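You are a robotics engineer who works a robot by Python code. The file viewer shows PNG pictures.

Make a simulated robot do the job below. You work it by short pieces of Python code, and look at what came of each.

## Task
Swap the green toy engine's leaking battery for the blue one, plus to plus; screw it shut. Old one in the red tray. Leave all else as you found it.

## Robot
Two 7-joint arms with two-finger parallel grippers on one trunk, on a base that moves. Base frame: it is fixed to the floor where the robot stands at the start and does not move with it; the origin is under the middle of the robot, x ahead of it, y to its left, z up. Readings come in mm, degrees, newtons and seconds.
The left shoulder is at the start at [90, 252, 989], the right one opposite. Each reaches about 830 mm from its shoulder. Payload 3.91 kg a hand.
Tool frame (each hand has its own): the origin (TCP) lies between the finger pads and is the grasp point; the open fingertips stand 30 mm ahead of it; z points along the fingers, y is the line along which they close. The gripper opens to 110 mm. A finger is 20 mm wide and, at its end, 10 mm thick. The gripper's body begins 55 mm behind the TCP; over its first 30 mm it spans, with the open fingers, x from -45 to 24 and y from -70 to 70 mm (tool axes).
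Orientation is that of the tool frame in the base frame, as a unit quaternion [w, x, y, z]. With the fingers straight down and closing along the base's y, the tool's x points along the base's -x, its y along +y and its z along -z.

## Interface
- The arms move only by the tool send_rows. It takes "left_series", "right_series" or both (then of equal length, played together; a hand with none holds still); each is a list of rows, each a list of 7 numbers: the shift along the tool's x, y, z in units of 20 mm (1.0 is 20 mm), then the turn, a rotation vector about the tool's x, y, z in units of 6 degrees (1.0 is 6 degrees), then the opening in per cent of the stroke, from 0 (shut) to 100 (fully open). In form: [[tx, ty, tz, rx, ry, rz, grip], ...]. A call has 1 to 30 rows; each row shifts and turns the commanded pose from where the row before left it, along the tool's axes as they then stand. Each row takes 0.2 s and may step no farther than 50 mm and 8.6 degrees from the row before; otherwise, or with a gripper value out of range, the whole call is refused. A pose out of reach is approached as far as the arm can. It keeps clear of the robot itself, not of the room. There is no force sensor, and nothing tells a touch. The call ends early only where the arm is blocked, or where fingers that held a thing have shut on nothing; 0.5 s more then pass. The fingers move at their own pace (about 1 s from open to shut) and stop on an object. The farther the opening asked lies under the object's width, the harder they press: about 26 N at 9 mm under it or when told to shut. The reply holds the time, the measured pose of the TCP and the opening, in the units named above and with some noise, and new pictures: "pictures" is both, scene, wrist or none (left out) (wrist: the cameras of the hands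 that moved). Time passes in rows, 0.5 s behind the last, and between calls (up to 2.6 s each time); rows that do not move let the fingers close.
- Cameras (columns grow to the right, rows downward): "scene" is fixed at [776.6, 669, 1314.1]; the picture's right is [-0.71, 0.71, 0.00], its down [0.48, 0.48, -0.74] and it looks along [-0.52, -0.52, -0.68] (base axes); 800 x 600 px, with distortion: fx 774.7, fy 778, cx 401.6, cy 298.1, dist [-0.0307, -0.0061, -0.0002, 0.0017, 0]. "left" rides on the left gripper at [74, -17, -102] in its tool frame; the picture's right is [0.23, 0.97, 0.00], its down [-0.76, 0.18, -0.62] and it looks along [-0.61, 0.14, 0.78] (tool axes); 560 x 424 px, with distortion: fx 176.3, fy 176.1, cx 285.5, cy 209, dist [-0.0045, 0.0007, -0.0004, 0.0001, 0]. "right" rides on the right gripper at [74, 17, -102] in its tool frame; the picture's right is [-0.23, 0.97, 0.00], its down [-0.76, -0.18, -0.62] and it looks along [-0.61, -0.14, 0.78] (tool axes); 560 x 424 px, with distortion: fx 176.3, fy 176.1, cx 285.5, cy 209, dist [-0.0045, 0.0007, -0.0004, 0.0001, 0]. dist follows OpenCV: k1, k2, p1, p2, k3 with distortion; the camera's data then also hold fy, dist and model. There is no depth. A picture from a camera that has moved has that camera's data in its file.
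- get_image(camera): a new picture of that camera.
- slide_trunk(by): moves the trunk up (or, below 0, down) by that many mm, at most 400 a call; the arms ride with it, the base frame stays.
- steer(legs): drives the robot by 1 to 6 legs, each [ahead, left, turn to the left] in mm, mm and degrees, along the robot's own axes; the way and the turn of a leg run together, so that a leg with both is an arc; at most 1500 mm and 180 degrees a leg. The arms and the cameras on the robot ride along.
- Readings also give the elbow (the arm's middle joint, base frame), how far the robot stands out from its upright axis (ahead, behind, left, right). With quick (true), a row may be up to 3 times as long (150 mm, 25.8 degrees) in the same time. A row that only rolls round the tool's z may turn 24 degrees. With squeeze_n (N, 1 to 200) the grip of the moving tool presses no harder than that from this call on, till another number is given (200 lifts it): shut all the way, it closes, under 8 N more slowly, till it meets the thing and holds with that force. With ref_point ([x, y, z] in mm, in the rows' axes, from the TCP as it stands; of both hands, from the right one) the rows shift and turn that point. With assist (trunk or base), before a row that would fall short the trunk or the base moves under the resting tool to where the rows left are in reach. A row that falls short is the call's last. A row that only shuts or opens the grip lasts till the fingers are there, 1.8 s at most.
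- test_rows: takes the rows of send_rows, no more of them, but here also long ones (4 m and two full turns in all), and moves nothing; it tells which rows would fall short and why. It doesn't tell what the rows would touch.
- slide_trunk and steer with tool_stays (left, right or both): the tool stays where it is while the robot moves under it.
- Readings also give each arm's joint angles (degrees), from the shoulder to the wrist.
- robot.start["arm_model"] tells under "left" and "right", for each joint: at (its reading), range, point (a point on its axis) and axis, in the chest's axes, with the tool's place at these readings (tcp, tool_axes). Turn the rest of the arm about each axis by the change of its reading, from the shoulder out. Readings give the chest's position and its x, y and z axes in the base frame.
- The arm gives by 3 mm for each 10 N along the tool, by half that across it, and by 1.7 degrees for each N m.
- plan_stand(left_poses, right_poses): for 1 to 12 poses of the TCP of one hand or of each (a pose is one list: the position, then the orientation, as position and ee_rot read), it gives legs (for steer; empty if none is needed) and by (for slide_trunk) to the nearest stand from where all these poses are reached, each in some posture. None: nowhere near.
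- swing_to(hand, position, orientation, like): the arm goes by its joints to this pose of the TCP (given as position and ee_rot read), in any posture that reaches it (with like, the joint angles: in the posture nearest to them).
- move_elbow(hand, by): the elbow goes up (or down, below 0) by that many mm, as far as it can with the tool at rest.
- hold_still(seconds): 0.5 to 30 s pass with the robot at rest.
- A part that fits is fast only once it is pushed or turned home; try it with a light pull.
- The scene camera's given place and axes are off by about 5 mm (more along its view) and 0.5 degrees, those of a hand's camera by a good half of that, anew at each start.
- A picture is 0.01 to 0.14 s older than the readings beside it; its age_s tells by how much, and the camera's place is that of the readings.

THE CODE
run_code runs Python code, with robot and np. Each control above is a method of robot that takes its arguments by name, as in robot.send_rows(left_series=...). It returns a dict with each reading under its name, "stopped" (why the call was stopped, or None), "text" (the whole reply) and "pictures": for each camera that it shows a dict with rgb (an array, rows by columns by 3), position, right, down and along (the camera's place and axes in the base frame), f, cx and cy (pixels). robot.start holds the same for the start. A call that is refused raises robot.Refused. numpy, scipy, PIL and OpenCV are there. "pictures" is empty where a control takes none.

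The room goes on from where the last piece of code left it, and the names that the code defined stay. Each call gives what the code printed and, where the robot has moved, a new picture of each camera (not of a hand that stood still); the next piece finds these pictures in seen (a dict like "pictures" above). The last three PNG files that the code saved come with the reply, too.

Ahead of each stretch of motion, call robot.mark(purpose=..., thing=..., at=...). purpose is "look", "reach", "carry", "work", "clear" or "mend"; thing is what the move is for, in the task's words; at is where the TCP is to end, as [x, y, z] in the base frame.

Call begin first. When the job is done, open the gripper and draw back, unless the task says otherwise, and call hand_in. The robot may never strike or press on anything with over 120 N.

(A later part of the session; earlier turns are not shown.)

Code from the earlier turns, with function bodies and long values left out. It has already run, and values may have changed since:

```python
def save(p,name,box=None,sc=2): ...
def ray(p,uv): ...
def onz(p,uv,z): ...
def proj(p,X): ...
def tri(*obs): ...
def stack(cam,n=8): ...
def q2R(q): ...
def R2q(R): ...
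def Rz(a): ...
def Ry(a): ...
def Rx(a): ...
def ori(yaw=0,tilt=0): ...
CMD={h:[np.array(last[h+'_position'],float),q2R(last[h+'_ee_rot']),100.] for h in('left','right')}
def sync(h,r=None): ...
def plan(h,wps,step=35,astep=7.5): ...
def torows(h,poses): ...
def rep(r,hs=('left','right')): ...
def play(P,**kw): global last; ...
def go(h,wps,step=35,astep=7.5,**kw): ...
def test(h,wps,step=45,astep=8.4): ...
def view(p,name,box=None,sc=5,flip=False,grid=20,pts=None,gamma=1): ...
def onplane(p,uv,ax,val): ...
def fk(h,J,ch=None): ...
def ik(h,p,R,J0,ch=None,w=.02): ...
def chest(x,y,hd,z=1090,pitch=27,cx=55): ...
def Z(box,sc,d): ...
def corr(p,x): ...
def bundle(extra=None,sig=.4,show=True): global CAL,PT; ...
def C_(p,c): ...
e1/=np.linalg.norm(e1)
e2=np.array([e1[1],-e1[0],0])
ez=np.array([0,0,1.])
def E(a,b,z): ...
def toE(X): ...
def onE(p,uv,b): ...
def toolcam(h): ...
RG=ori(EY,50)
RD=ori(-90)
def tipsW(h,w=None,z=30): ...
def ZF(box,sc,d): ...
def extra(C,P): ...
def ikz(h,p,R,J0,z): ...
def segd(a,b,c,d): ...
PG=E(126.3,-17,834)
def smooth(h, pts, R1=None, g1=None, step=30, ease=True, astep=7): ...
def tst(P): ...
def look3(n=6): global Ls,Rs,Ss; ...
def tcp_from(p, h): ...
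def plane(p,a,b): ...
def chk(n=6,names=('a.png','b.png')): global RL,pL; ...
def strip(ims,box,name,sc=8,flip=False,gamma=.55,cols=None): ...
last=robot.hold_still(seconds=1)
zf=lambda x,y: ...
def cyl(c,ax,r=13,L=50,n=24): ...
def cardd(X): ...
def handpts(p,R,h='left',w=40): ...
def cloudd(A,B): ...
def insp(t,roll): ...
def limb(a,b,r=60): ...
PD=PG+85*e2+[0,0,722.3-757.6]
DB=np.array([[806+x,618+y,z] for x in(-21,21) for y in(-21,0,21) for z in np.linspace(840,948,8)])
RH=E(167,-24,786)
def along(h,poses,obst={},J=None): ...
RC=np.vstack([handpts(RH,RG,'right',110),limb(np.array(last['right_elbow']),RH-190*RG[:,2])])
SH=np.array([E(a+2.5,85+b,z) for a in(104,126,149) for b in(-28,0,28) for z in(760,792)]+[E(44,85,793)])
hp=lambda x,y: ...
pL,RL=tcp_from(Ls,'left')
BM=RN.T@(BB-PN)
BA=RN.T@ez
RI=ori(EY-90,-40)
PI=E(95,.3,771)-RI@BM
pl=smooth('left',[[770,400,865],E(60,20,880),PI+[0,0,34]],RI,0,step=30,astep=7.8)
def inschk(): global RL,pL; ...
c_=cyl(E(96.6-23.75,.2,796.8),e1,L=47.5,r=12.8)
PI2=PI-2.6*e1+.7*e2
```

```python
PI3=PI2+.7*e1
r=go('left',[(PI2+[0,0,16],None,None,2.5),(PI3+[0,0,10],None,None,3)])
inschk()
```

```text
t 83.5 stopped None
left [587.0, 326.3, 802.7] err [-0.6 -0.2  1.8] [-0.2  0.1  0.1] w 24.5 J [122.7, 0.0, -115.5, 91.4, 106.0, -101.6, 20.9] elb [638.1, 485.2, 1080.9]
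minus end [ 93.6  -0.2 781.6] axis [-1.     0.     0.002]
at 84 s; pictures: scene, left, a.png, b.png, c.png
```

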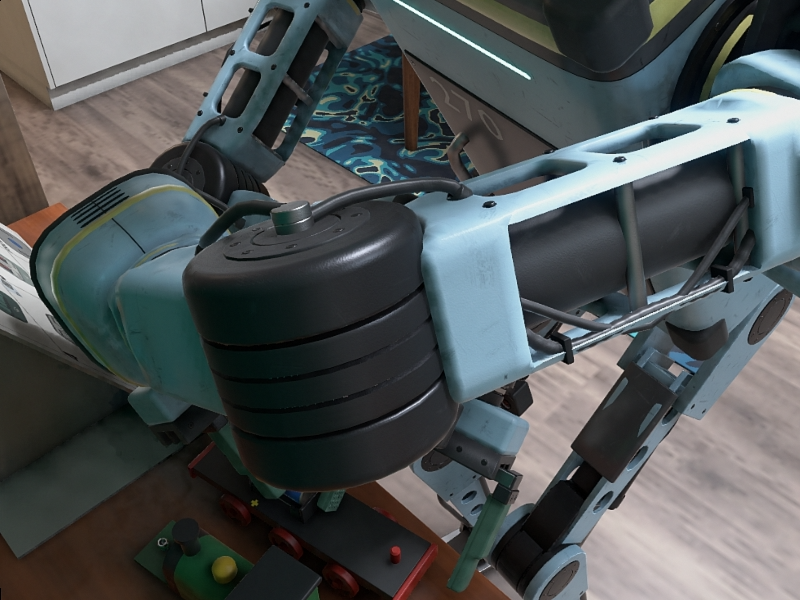

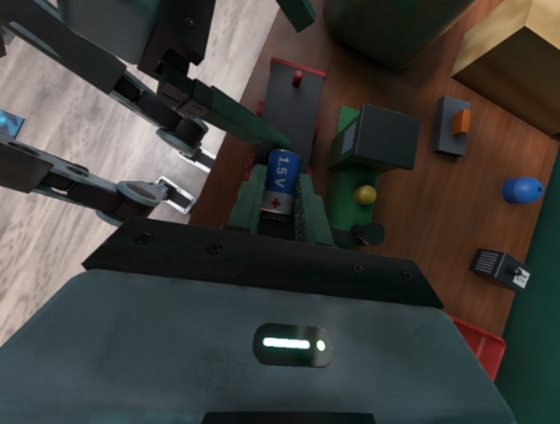

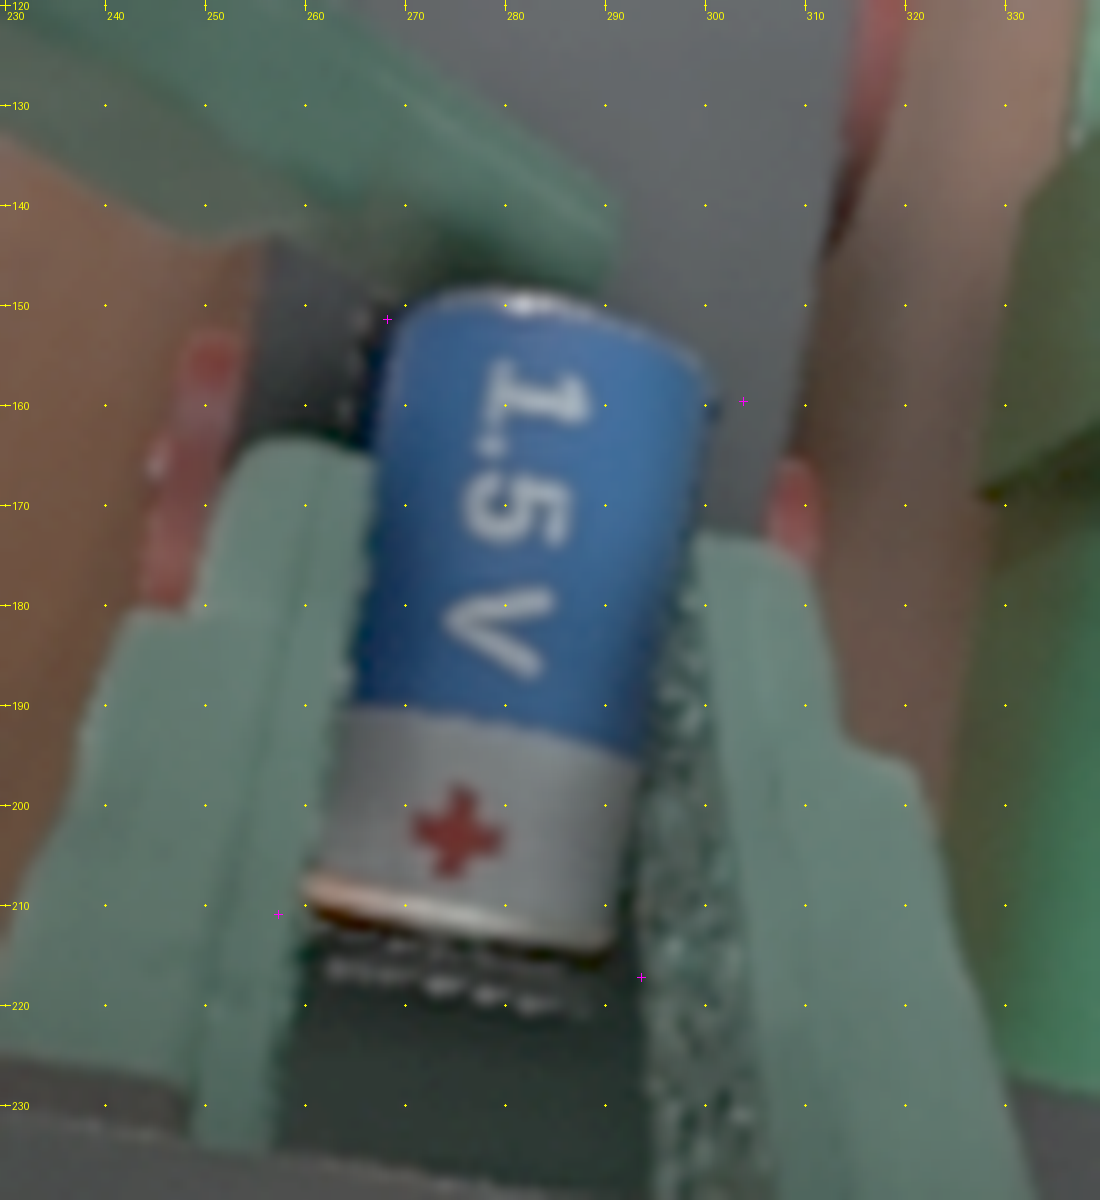

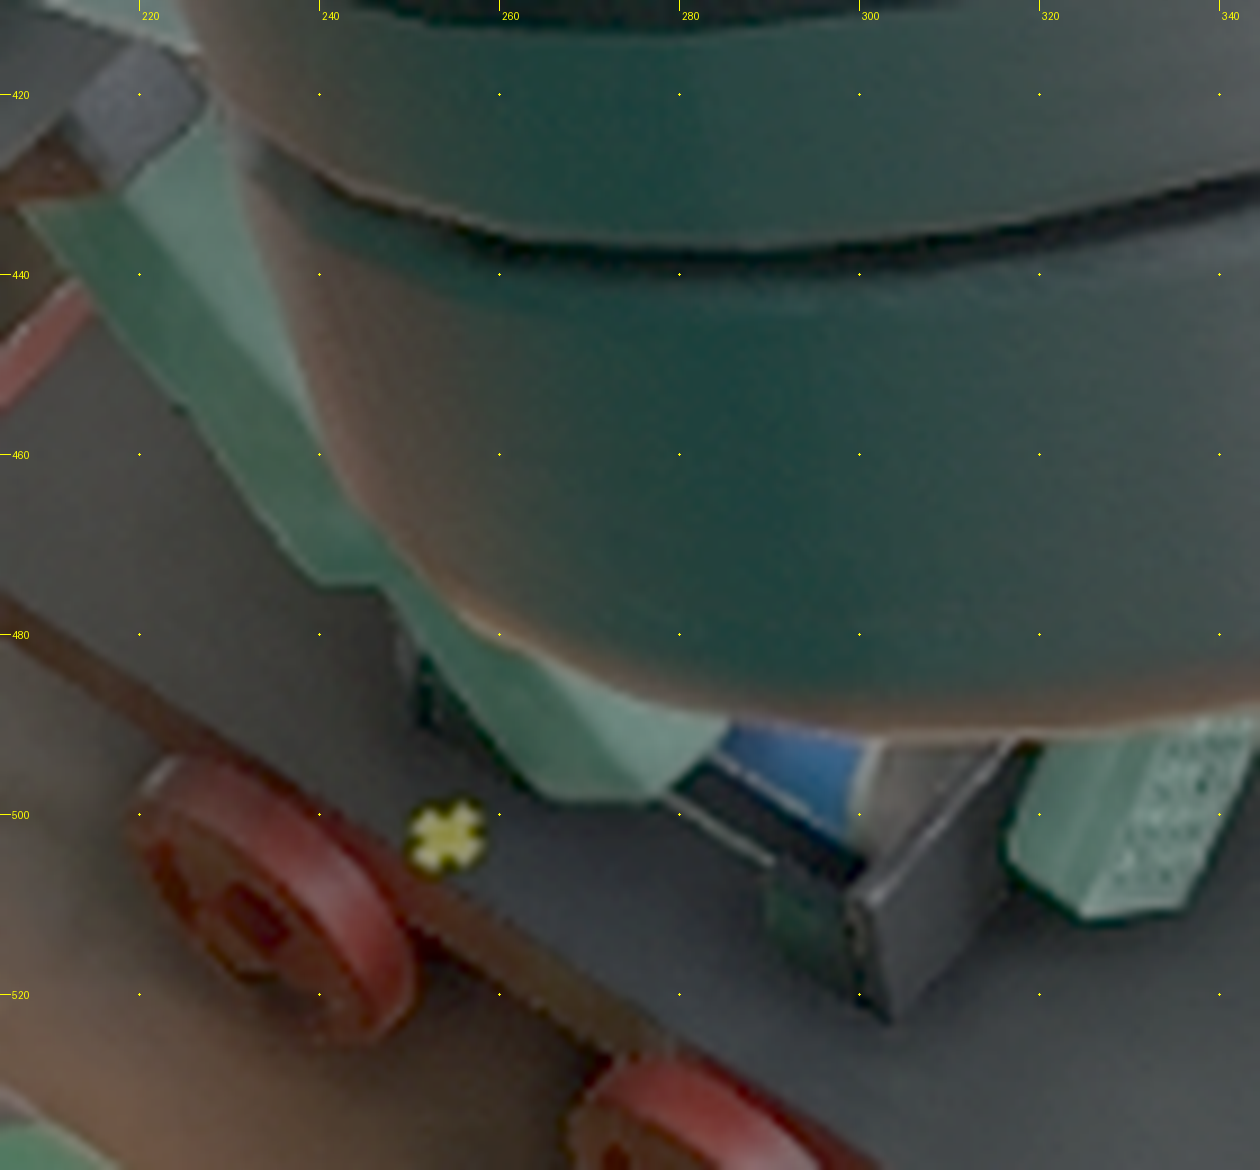

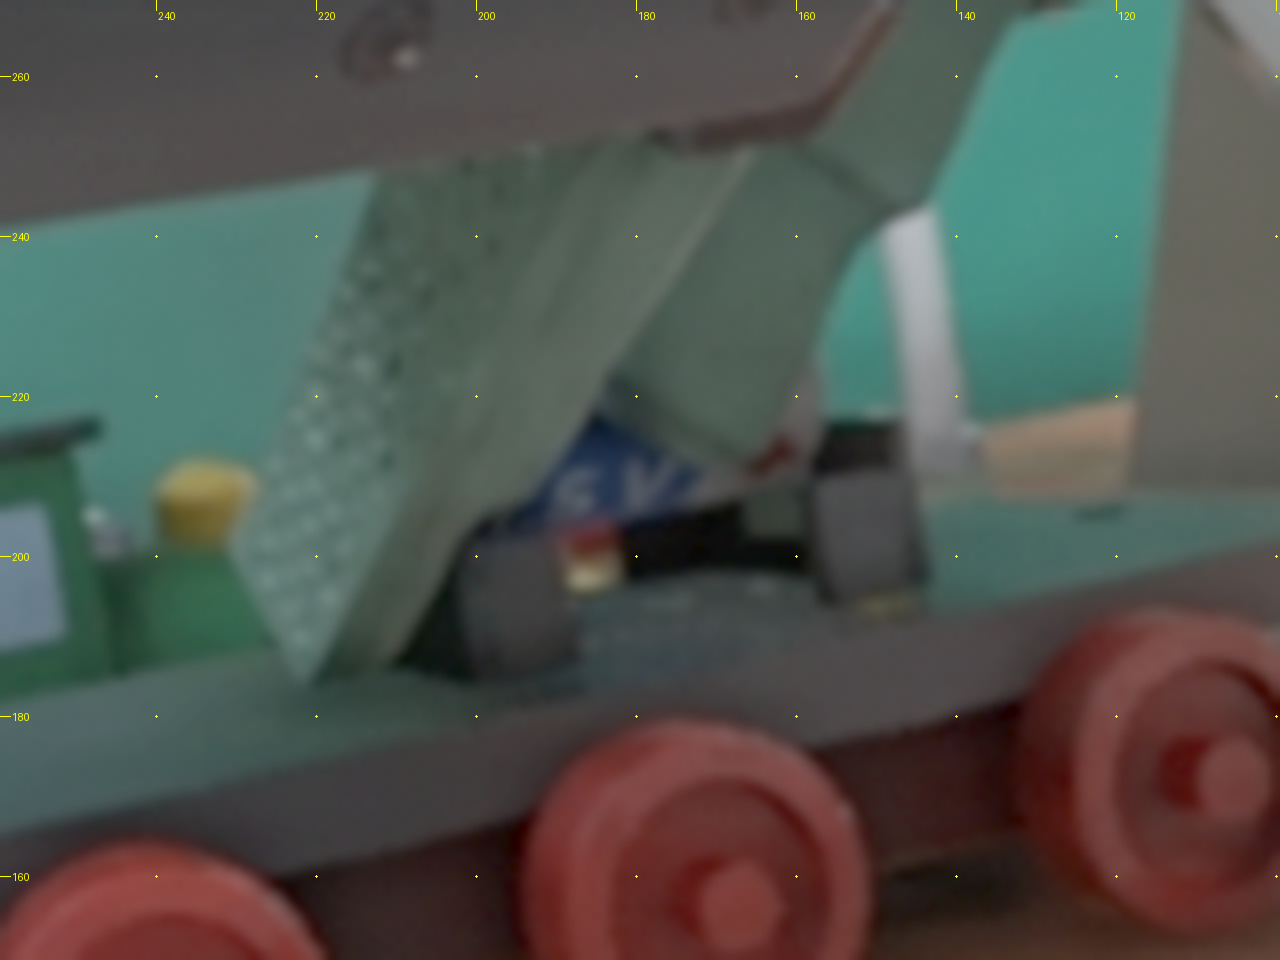

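```python
PI3=PI2+1.0*e1
robot.mark(purpose='work',thing='blue battery: press it home in the holder',at=PI3.tolist())
r=go('left',[(PI3+[0,0,-4],None,None,2.4),(None,None,None)])
inschk()
view(Ss,'b.png',(205,410,345,540),9,False,gamma=.5,pts=cyl(E(71.5,.5,771),e1,L=47.5,r=12.8))
view(Rs,'c.png',(100,150,260,270),8,True,gamma=.6,pts=cyl(E(71.5,.5,771),e1,L=47.5,r=12.8)+[E(53,-20.4,757.6),E(.4,.5,757.6)])
```

```text
t 85.0 stopped None
left [586.1, 325.9, 791.0] err [-1.5 -0.9  4.1] [ 0.1  0.  -0. ] w 24.5 J [121.2, -0.6, -116.3, 90.1, 104.9, -101.2, 20.5] elb [636.6, 482.5, 1072.9]
minus end [ 93.7  -0.  770. ] axis [-1.     0.001 -0.001]
at 85 s; pictures: scene, left, a.png, b.png, c.png
```

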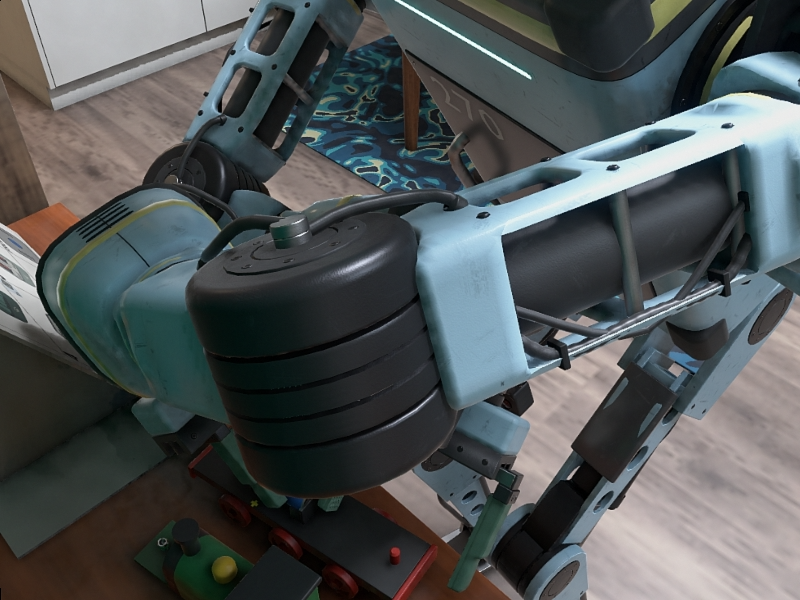

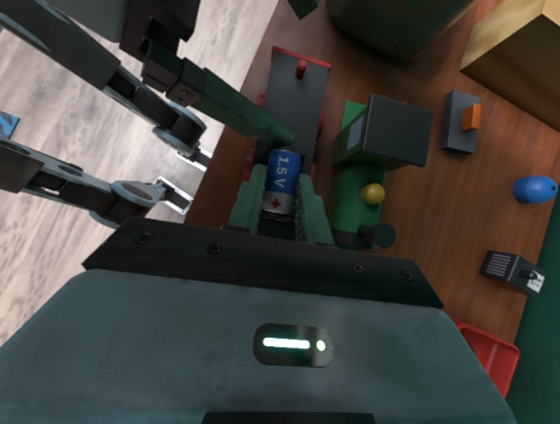

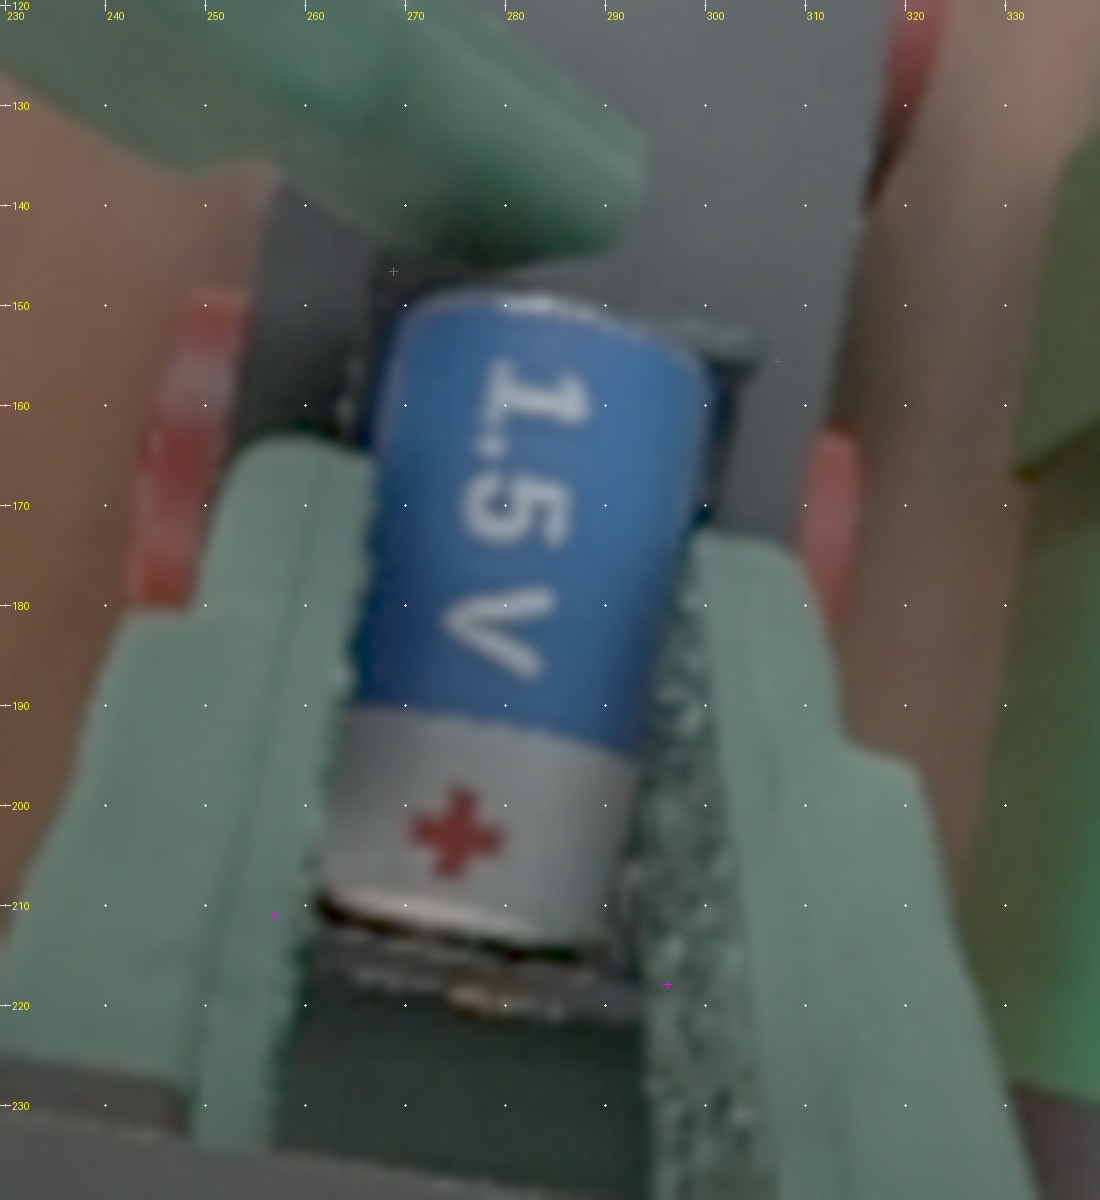

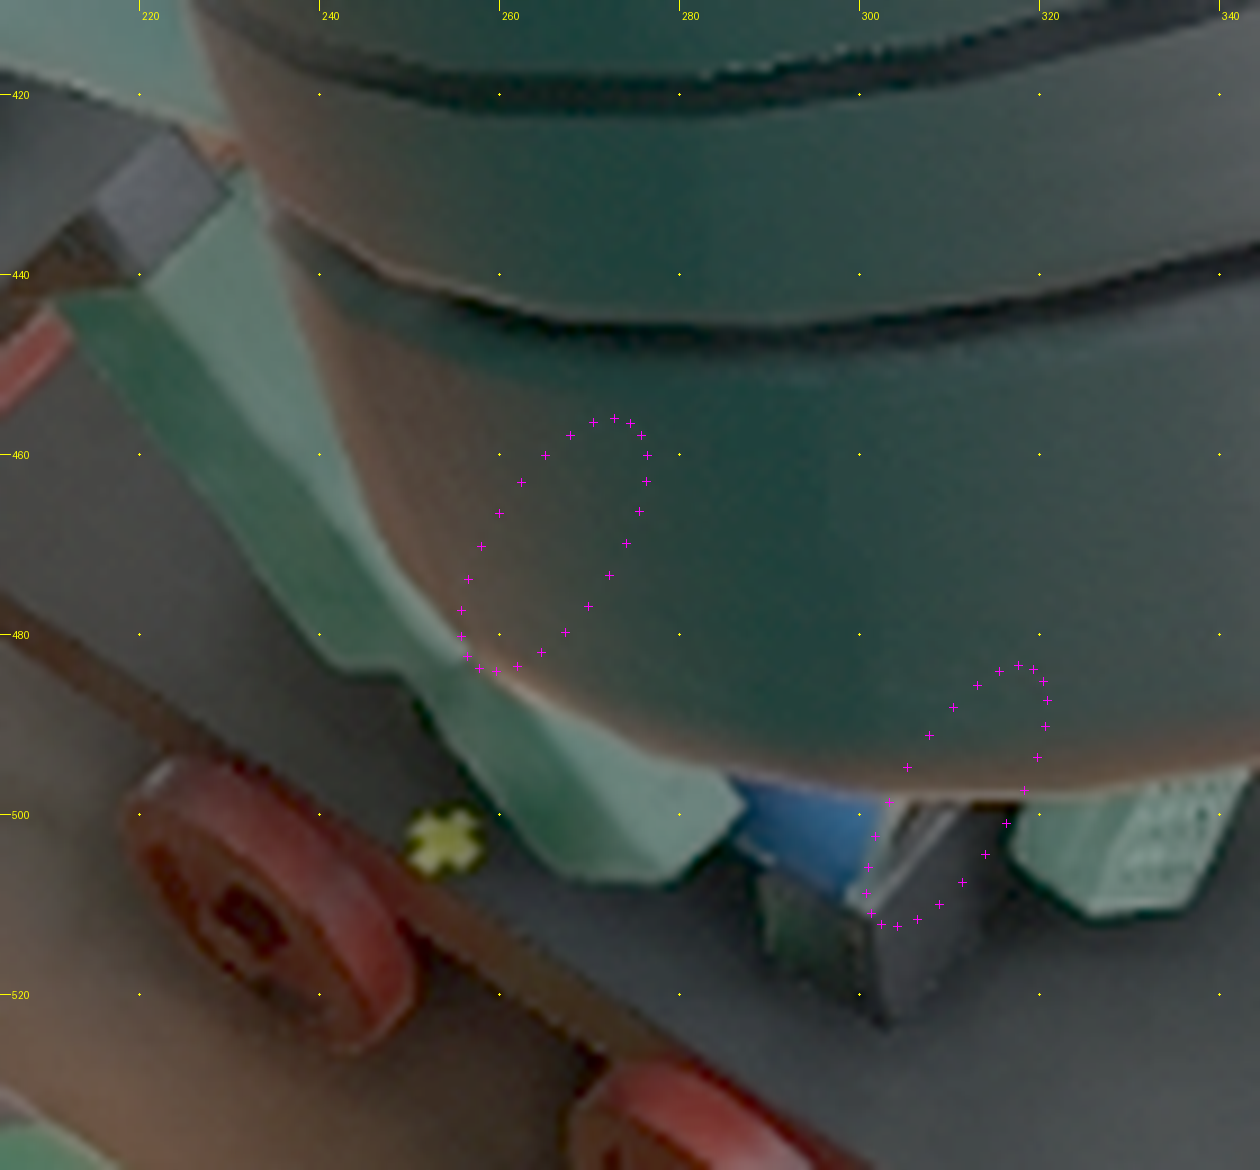

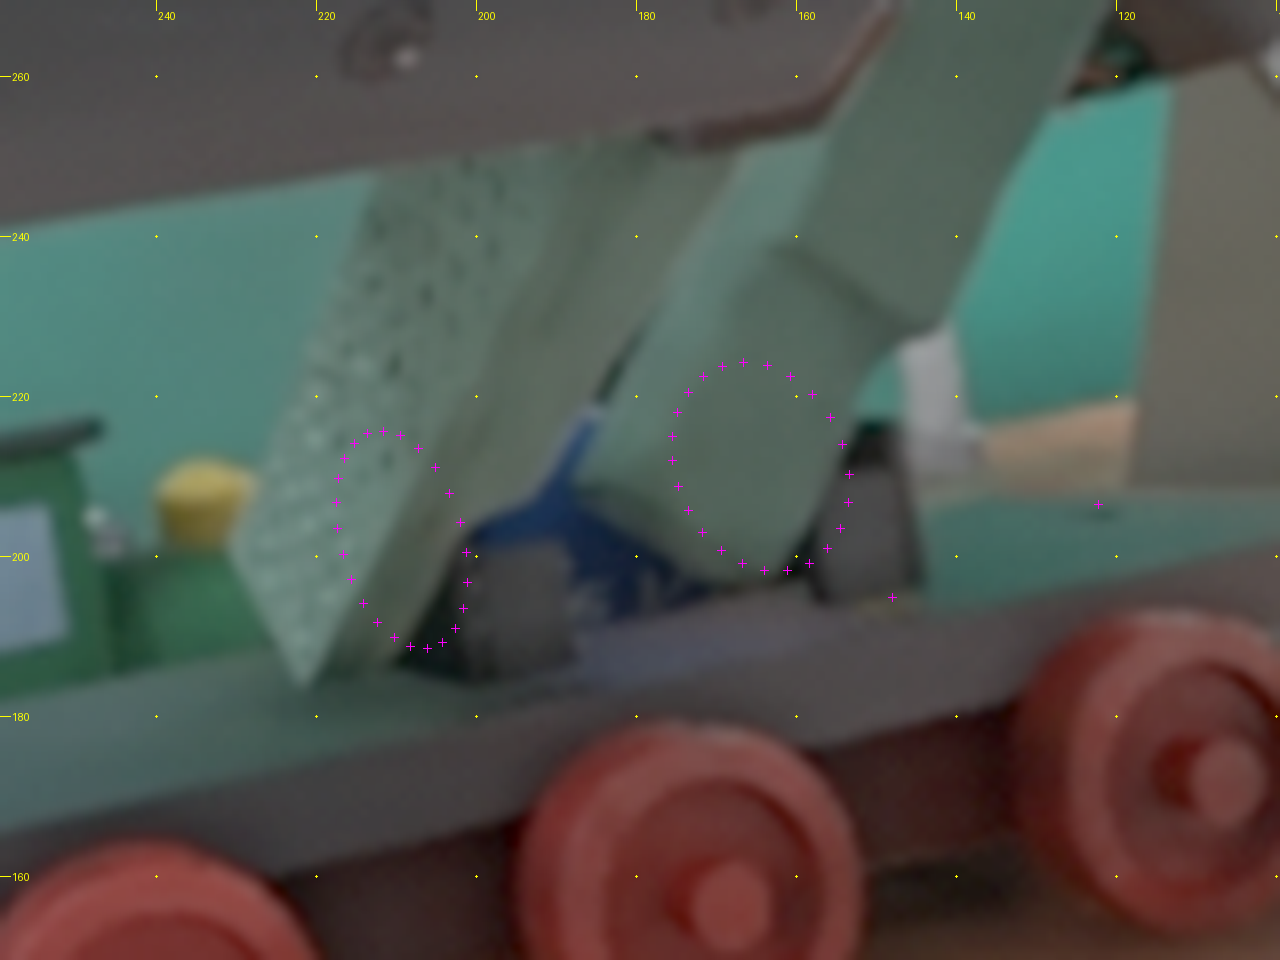

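```python
Sseat,Rseat,Lseat=Ss,Rs,Ls
pl=plan('left',[(PI3+[0,0,-6],None,None,2),(None,None,None),(PI3+[0,0,2.8],None,None,2.2)])
pr=plan('right',[(RH+[0,0,12],None,None,5)])
r=play({'left':pl,'right':pr})
look3(5)
strip([Sseat,Ss],(175,440,330,570),'a.png',5,gamma=.55)
strip([Lseat,Ls],(235,130,325,240),'b.png',8,gamma=.5)
```

```text
t 86.5 stopped None
left [587.1, 326.4, 792.6] err [-0.5 -0.4 -1.1] [-0.3  0.1  0. ] w 24.5 J [121.3, -0.2, -115.9, 90.7, 104.9, -101.1, 20.8] elb [639.1, 482.5, 1074.9]
right [541.6, 432.4, 799.4] err [-0.6 -0.2  1.4] [ 0.1 -0.  -0.2] w 110.1 J [83.9, -9.0, -101.1, 112.8, 3.4, -104.3, 88.9] elb [484.7, 112.3, 883.6]
at 87 s; pictures: scene, right, a.png, b.png
```

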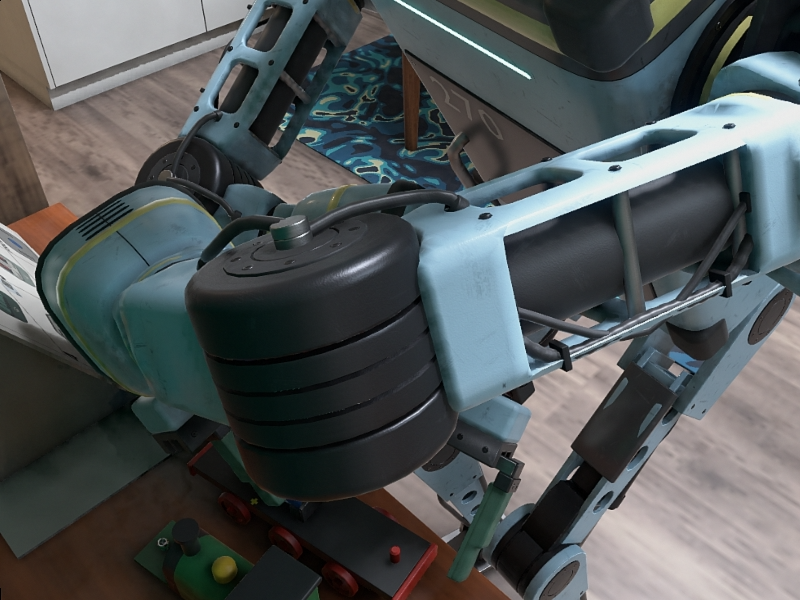

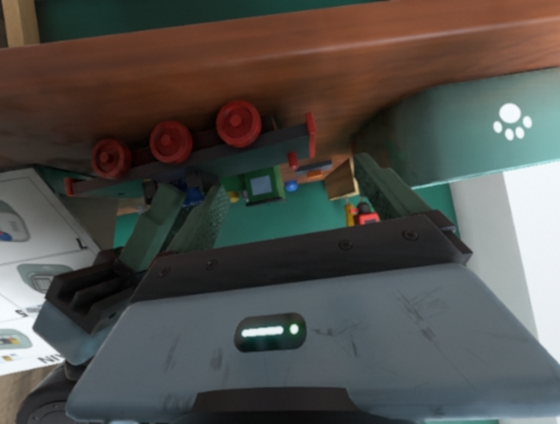

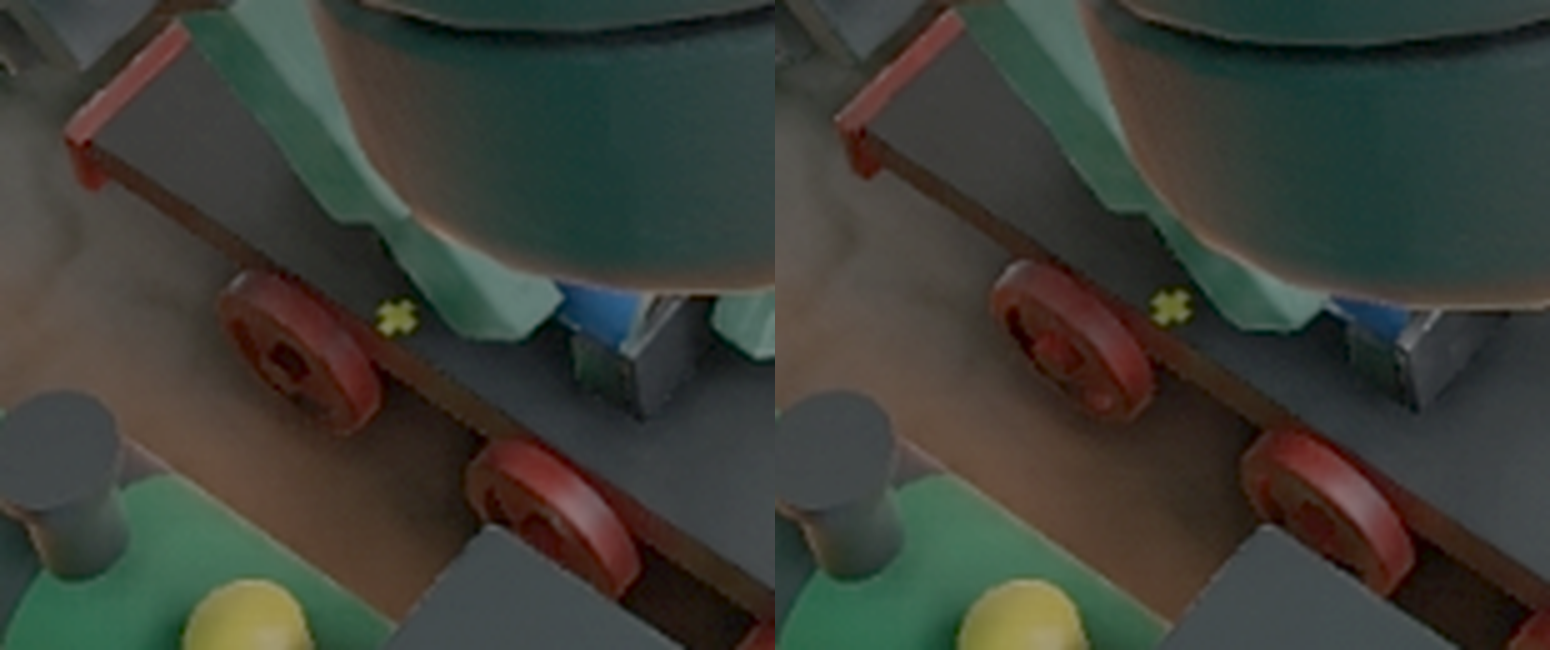

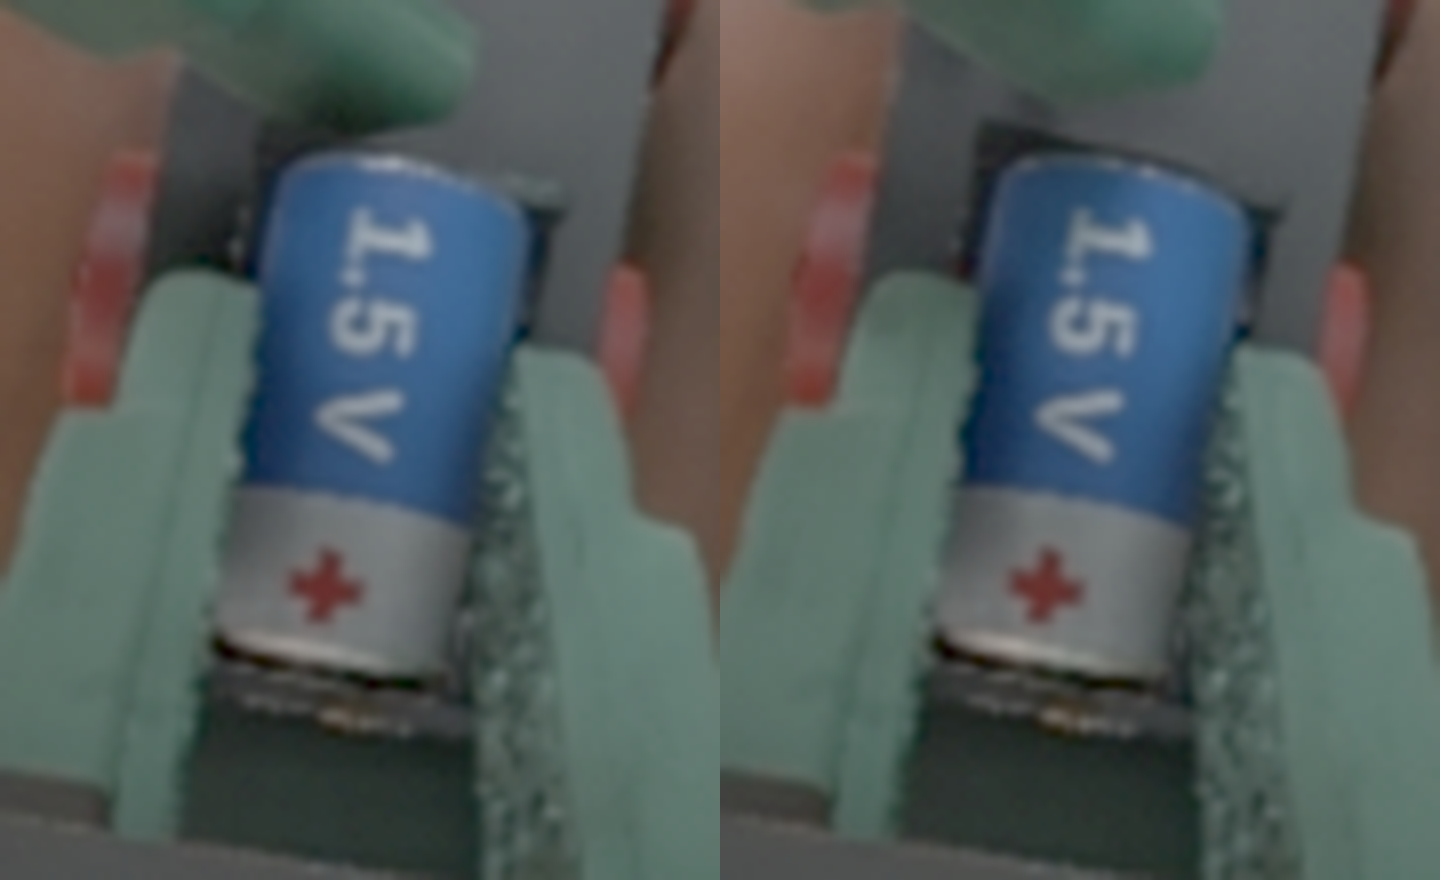

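```python
robot.mark(purpose='clear',thing='blue battery in the engine',at=(PI3+[0,0,40]).tolist())
r=go('left',[(PI3+[0,0,-.5],None,None,1.7),(None,None,None),(None,None,36)])
DH=np.array([805,563,925.])
pl=smooth('left',[PI3+[5,10,90],[770,450,925],DH],RD,56,step=36)
PD2=PD+2.2*e1
pr0=smooth('right',[E(150,-25,860),E(128.5,50,865),PD2+[0,0,30]],RG,52,step=28)
pr=[tuple(CMD['right'])]*7+pr0
n=max(len(pl),len(pr));pl+=[pl[-1]]*(n-len(pl));pr+=[pr[-1]]*(n-len(pr))
along('left',pl,dict(drv=DB,shell=SH,right=RC));print([(toE(p[0]).tolist(),round(p[2])) for p in pr0]);tst({'left':pl,'right':pr})
```

```text
t 87.8 stopped None
left [586.5, 326.3, 791.7] err [-1.1 -0.5  1.3] [-0.1  0.1  0.1] w 39.9 J [121.1, -0.4, -116.1, 90.4, 104.8, -101.1, 20.7] elb [637.1, 484.1, 1071.6]
[589. 329. 805.] [ 123.    1. -115.   93.  105. -101.   21.] 0.0 card 32.0 66.0 zmin 775.0 drv 295.0 167.0 shell 33.0 147.0 right 24.0 83.0
[592. 332. 821.] [ 125.    3. -113.   95.  105. -101.   20.] 0.0 card 41.0 76.0 zmin 791.0 drv 289.0 167.0 shell 30.0 161.0 right 17.0 93.0
[598. 337. 838.] [ 127.    5. -112.   97.  106. -101.   20.] 0.0 card 50.0 89.0 zmin 808.0 drv 280.0 167.0 shell 35.0 176.0 right 22.0 108.0
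[608. 345. 857.] [ 129.    9. -111.  100.  106. -101.   18.] 0.0 card 59.0 106.0 zmin 826.0 drv 267.0 170.0 shell 46.0 193.0 right 38.0 128.0
[624. 356. 874.] [ 131.   12. -109.  101.  105. -100.   15.] 0.0 card 68.0 128.0 zmin 843.0 drv 250.0 175.0 shell 58.0 210.0 right 57.0 151.0
[645. 370. 889.] [ 133.   17. -108.  102.  104. -100.   10.] 0.0 card 79.0 154.0 zmin 858.0 drv 228.0 176.0 shell 69.0 227.0 right 81.0 176.0
[671. 387. 900.] [ 134.   22. -107.  102.  102.  -99.    4.] 0.0 card 94.0 182.0 zmin 868.0 drv 202.0 172.0 shell 77.0 239.0 right 105.0 201.0
[698. 405. 907.] [ 134.   26. -107.  100.  100.  -98.   -2.] 0.0 card 110.0 208.0 zmin 875.0 drv 177.0 165.0 shell 85.0 247.0 right 131.0 225.0
[724. 427. 913.] [ 134.   31. -106.   99.   99.  -96.   -9.] 0.0 card 137.0 231.0 zmin 881.0 drv 148.0 156.0 shell 90.0 256.0 right 156.0 247.0
[746. 450. 917.] [ 135.   35. -105.   98.   98.  -94.  -15.] 0.0 card 168.0 255.0 zmin 885.0 drv 119.0 145.0 shell 98.0 264.0 right 181.0 263.0
[763. 474. 921.] [ 135.   39. -105.   97.   97.  -92.  -21.] 0.0 card 198.0 278.0 zmin 889.0 drv 95.0 136.0 shell 110.0 275.0 right 203.0 277.0
[777. 496. 923.] [ 135.   43. -105.   95.   97.  -91.  -26.] 0.0 card 227.0 300.0 zmin 891.0 drv 80.0 127.0 shell 124.0 284.0 right 213.0 289.0
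[787. 516. 924.] [ 135.   46. -105.   94.   97.  -89.  -30.] 0.0 card 253.0 321.0 zmin 893.0 drv 68.0 122.0 shell 137.0 292.0 right 222.0 300.0
[795. 534. 925.] [ 135.   48. -105.   93.   97.  -88.  -34.] 0.0 card 274.0 338.0 zmin 894.0 drv 52.0 117.0 shell 150.0 300.0 right 229.0 309.0
[800. 549. 925.] [ 135.   51. -105.   93.   98.  -87.  -38.] 0.0 card 292.0 354.0 zmin 895.0 drv 41.0 114.0 shell 161.0 307.0 right 235.0 317.0
[805. 563. 925.] [ 135.   53. -105.   92.   98.  -86.  -41.] 0.0 card 308.0 368.0 zmin 895.0 drv 32.0 114.0 shell 172.0 315.0 right 242.0 324.0
[([163.6, -23.8, 810.2], 96), ([158.6, -21.9, 826.1], 91), ([151.1, -14.8, 846.2], 84), ([141.7, 4.6, 861.2], 76), ([134.5, 30.3, 861.3], 68), ([130.3, 50.2, 851.8], 61), ([128.8, 61.6, 839.6], 56), ([128.5, 68.0, 828.7], 52)]
every row is in reach
at 88 s; pictures: scene, left
```

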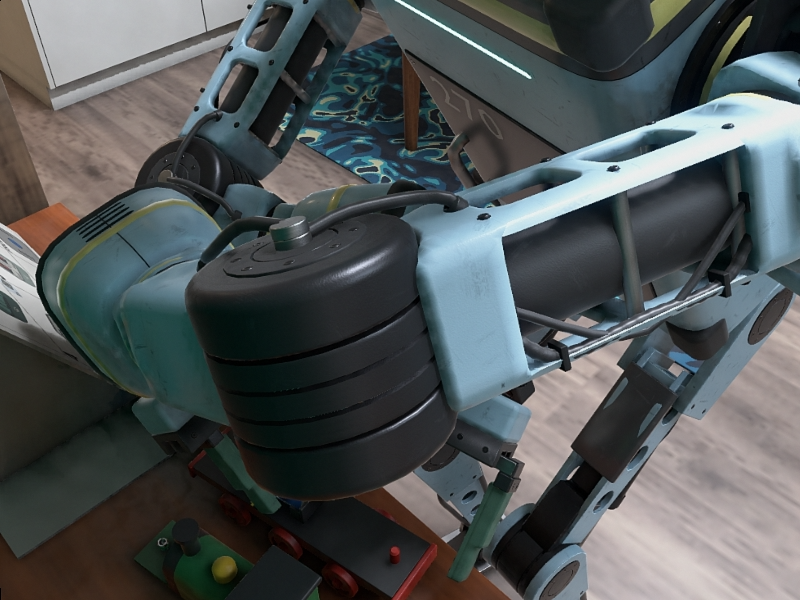

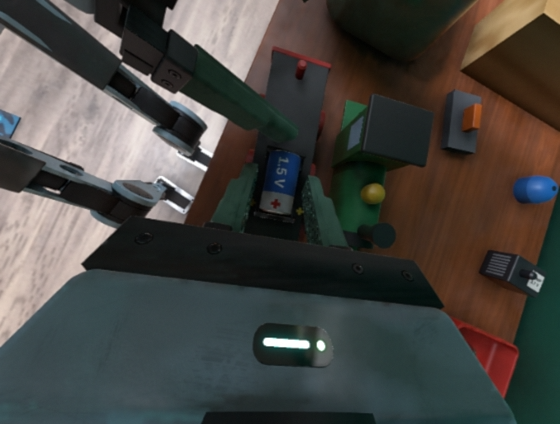

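```python
robot.mark(purpose='reach',thing='engine shell (right), cordless screwdriver (left)',at=PD2.tolist())
r=play({'left':pl,'right':pr});print(last['chest position'])
look3(6);pL,RL=tcp_from(Ls,'left');pR,RR=tcp_from(Rs,'right');print(toE(pR))
view(Ss,'a.png',(120,400,460,600),4.4,False,gamma=.55,pts=[E(1.1,.7,757.6),E(176.5,.1,770.6)])
view(Rs,'b.png',(0,0,400,240),3.8,True,gamma=.6,pts=[PT[k]+PD2-PG for k in('r1','r2','r3','r4','chim','d3')])
view(Ls,'c.png',(200,20,400,220),5,False,gamma=.9,pts=[[806+x,618+y,947] for x in(-21,21) for y in(-21,21)]+[PT['b3'],[806,618,948]])
```

```text
t 91.5 stopped None
left [804.8, 563.4, 925.0] err [-0.2  0.4  0. ] [-0.1 -0.1 -0.1] w 61.0 J [133.5, 53.0, -102.7, 92.0, 97.5, -87.1, -40.7] elb [582.4, 777.3, 1125.2]
right [640.0, 413.0, 831.1] err [0.3 1.2 2.4] [0.1 0.2 0. ] w 57.1 J [89.4, -4.1, -90.2, 106.4, 10.3, -93.5, 79.4] elb [503.6, 80.7, 913.4]
[250.6, 333.6, 1093.6]
[129.4  68.2 830.2]
at 91 s; pictures: scene, right, left, a.png, b.png, c.png
```

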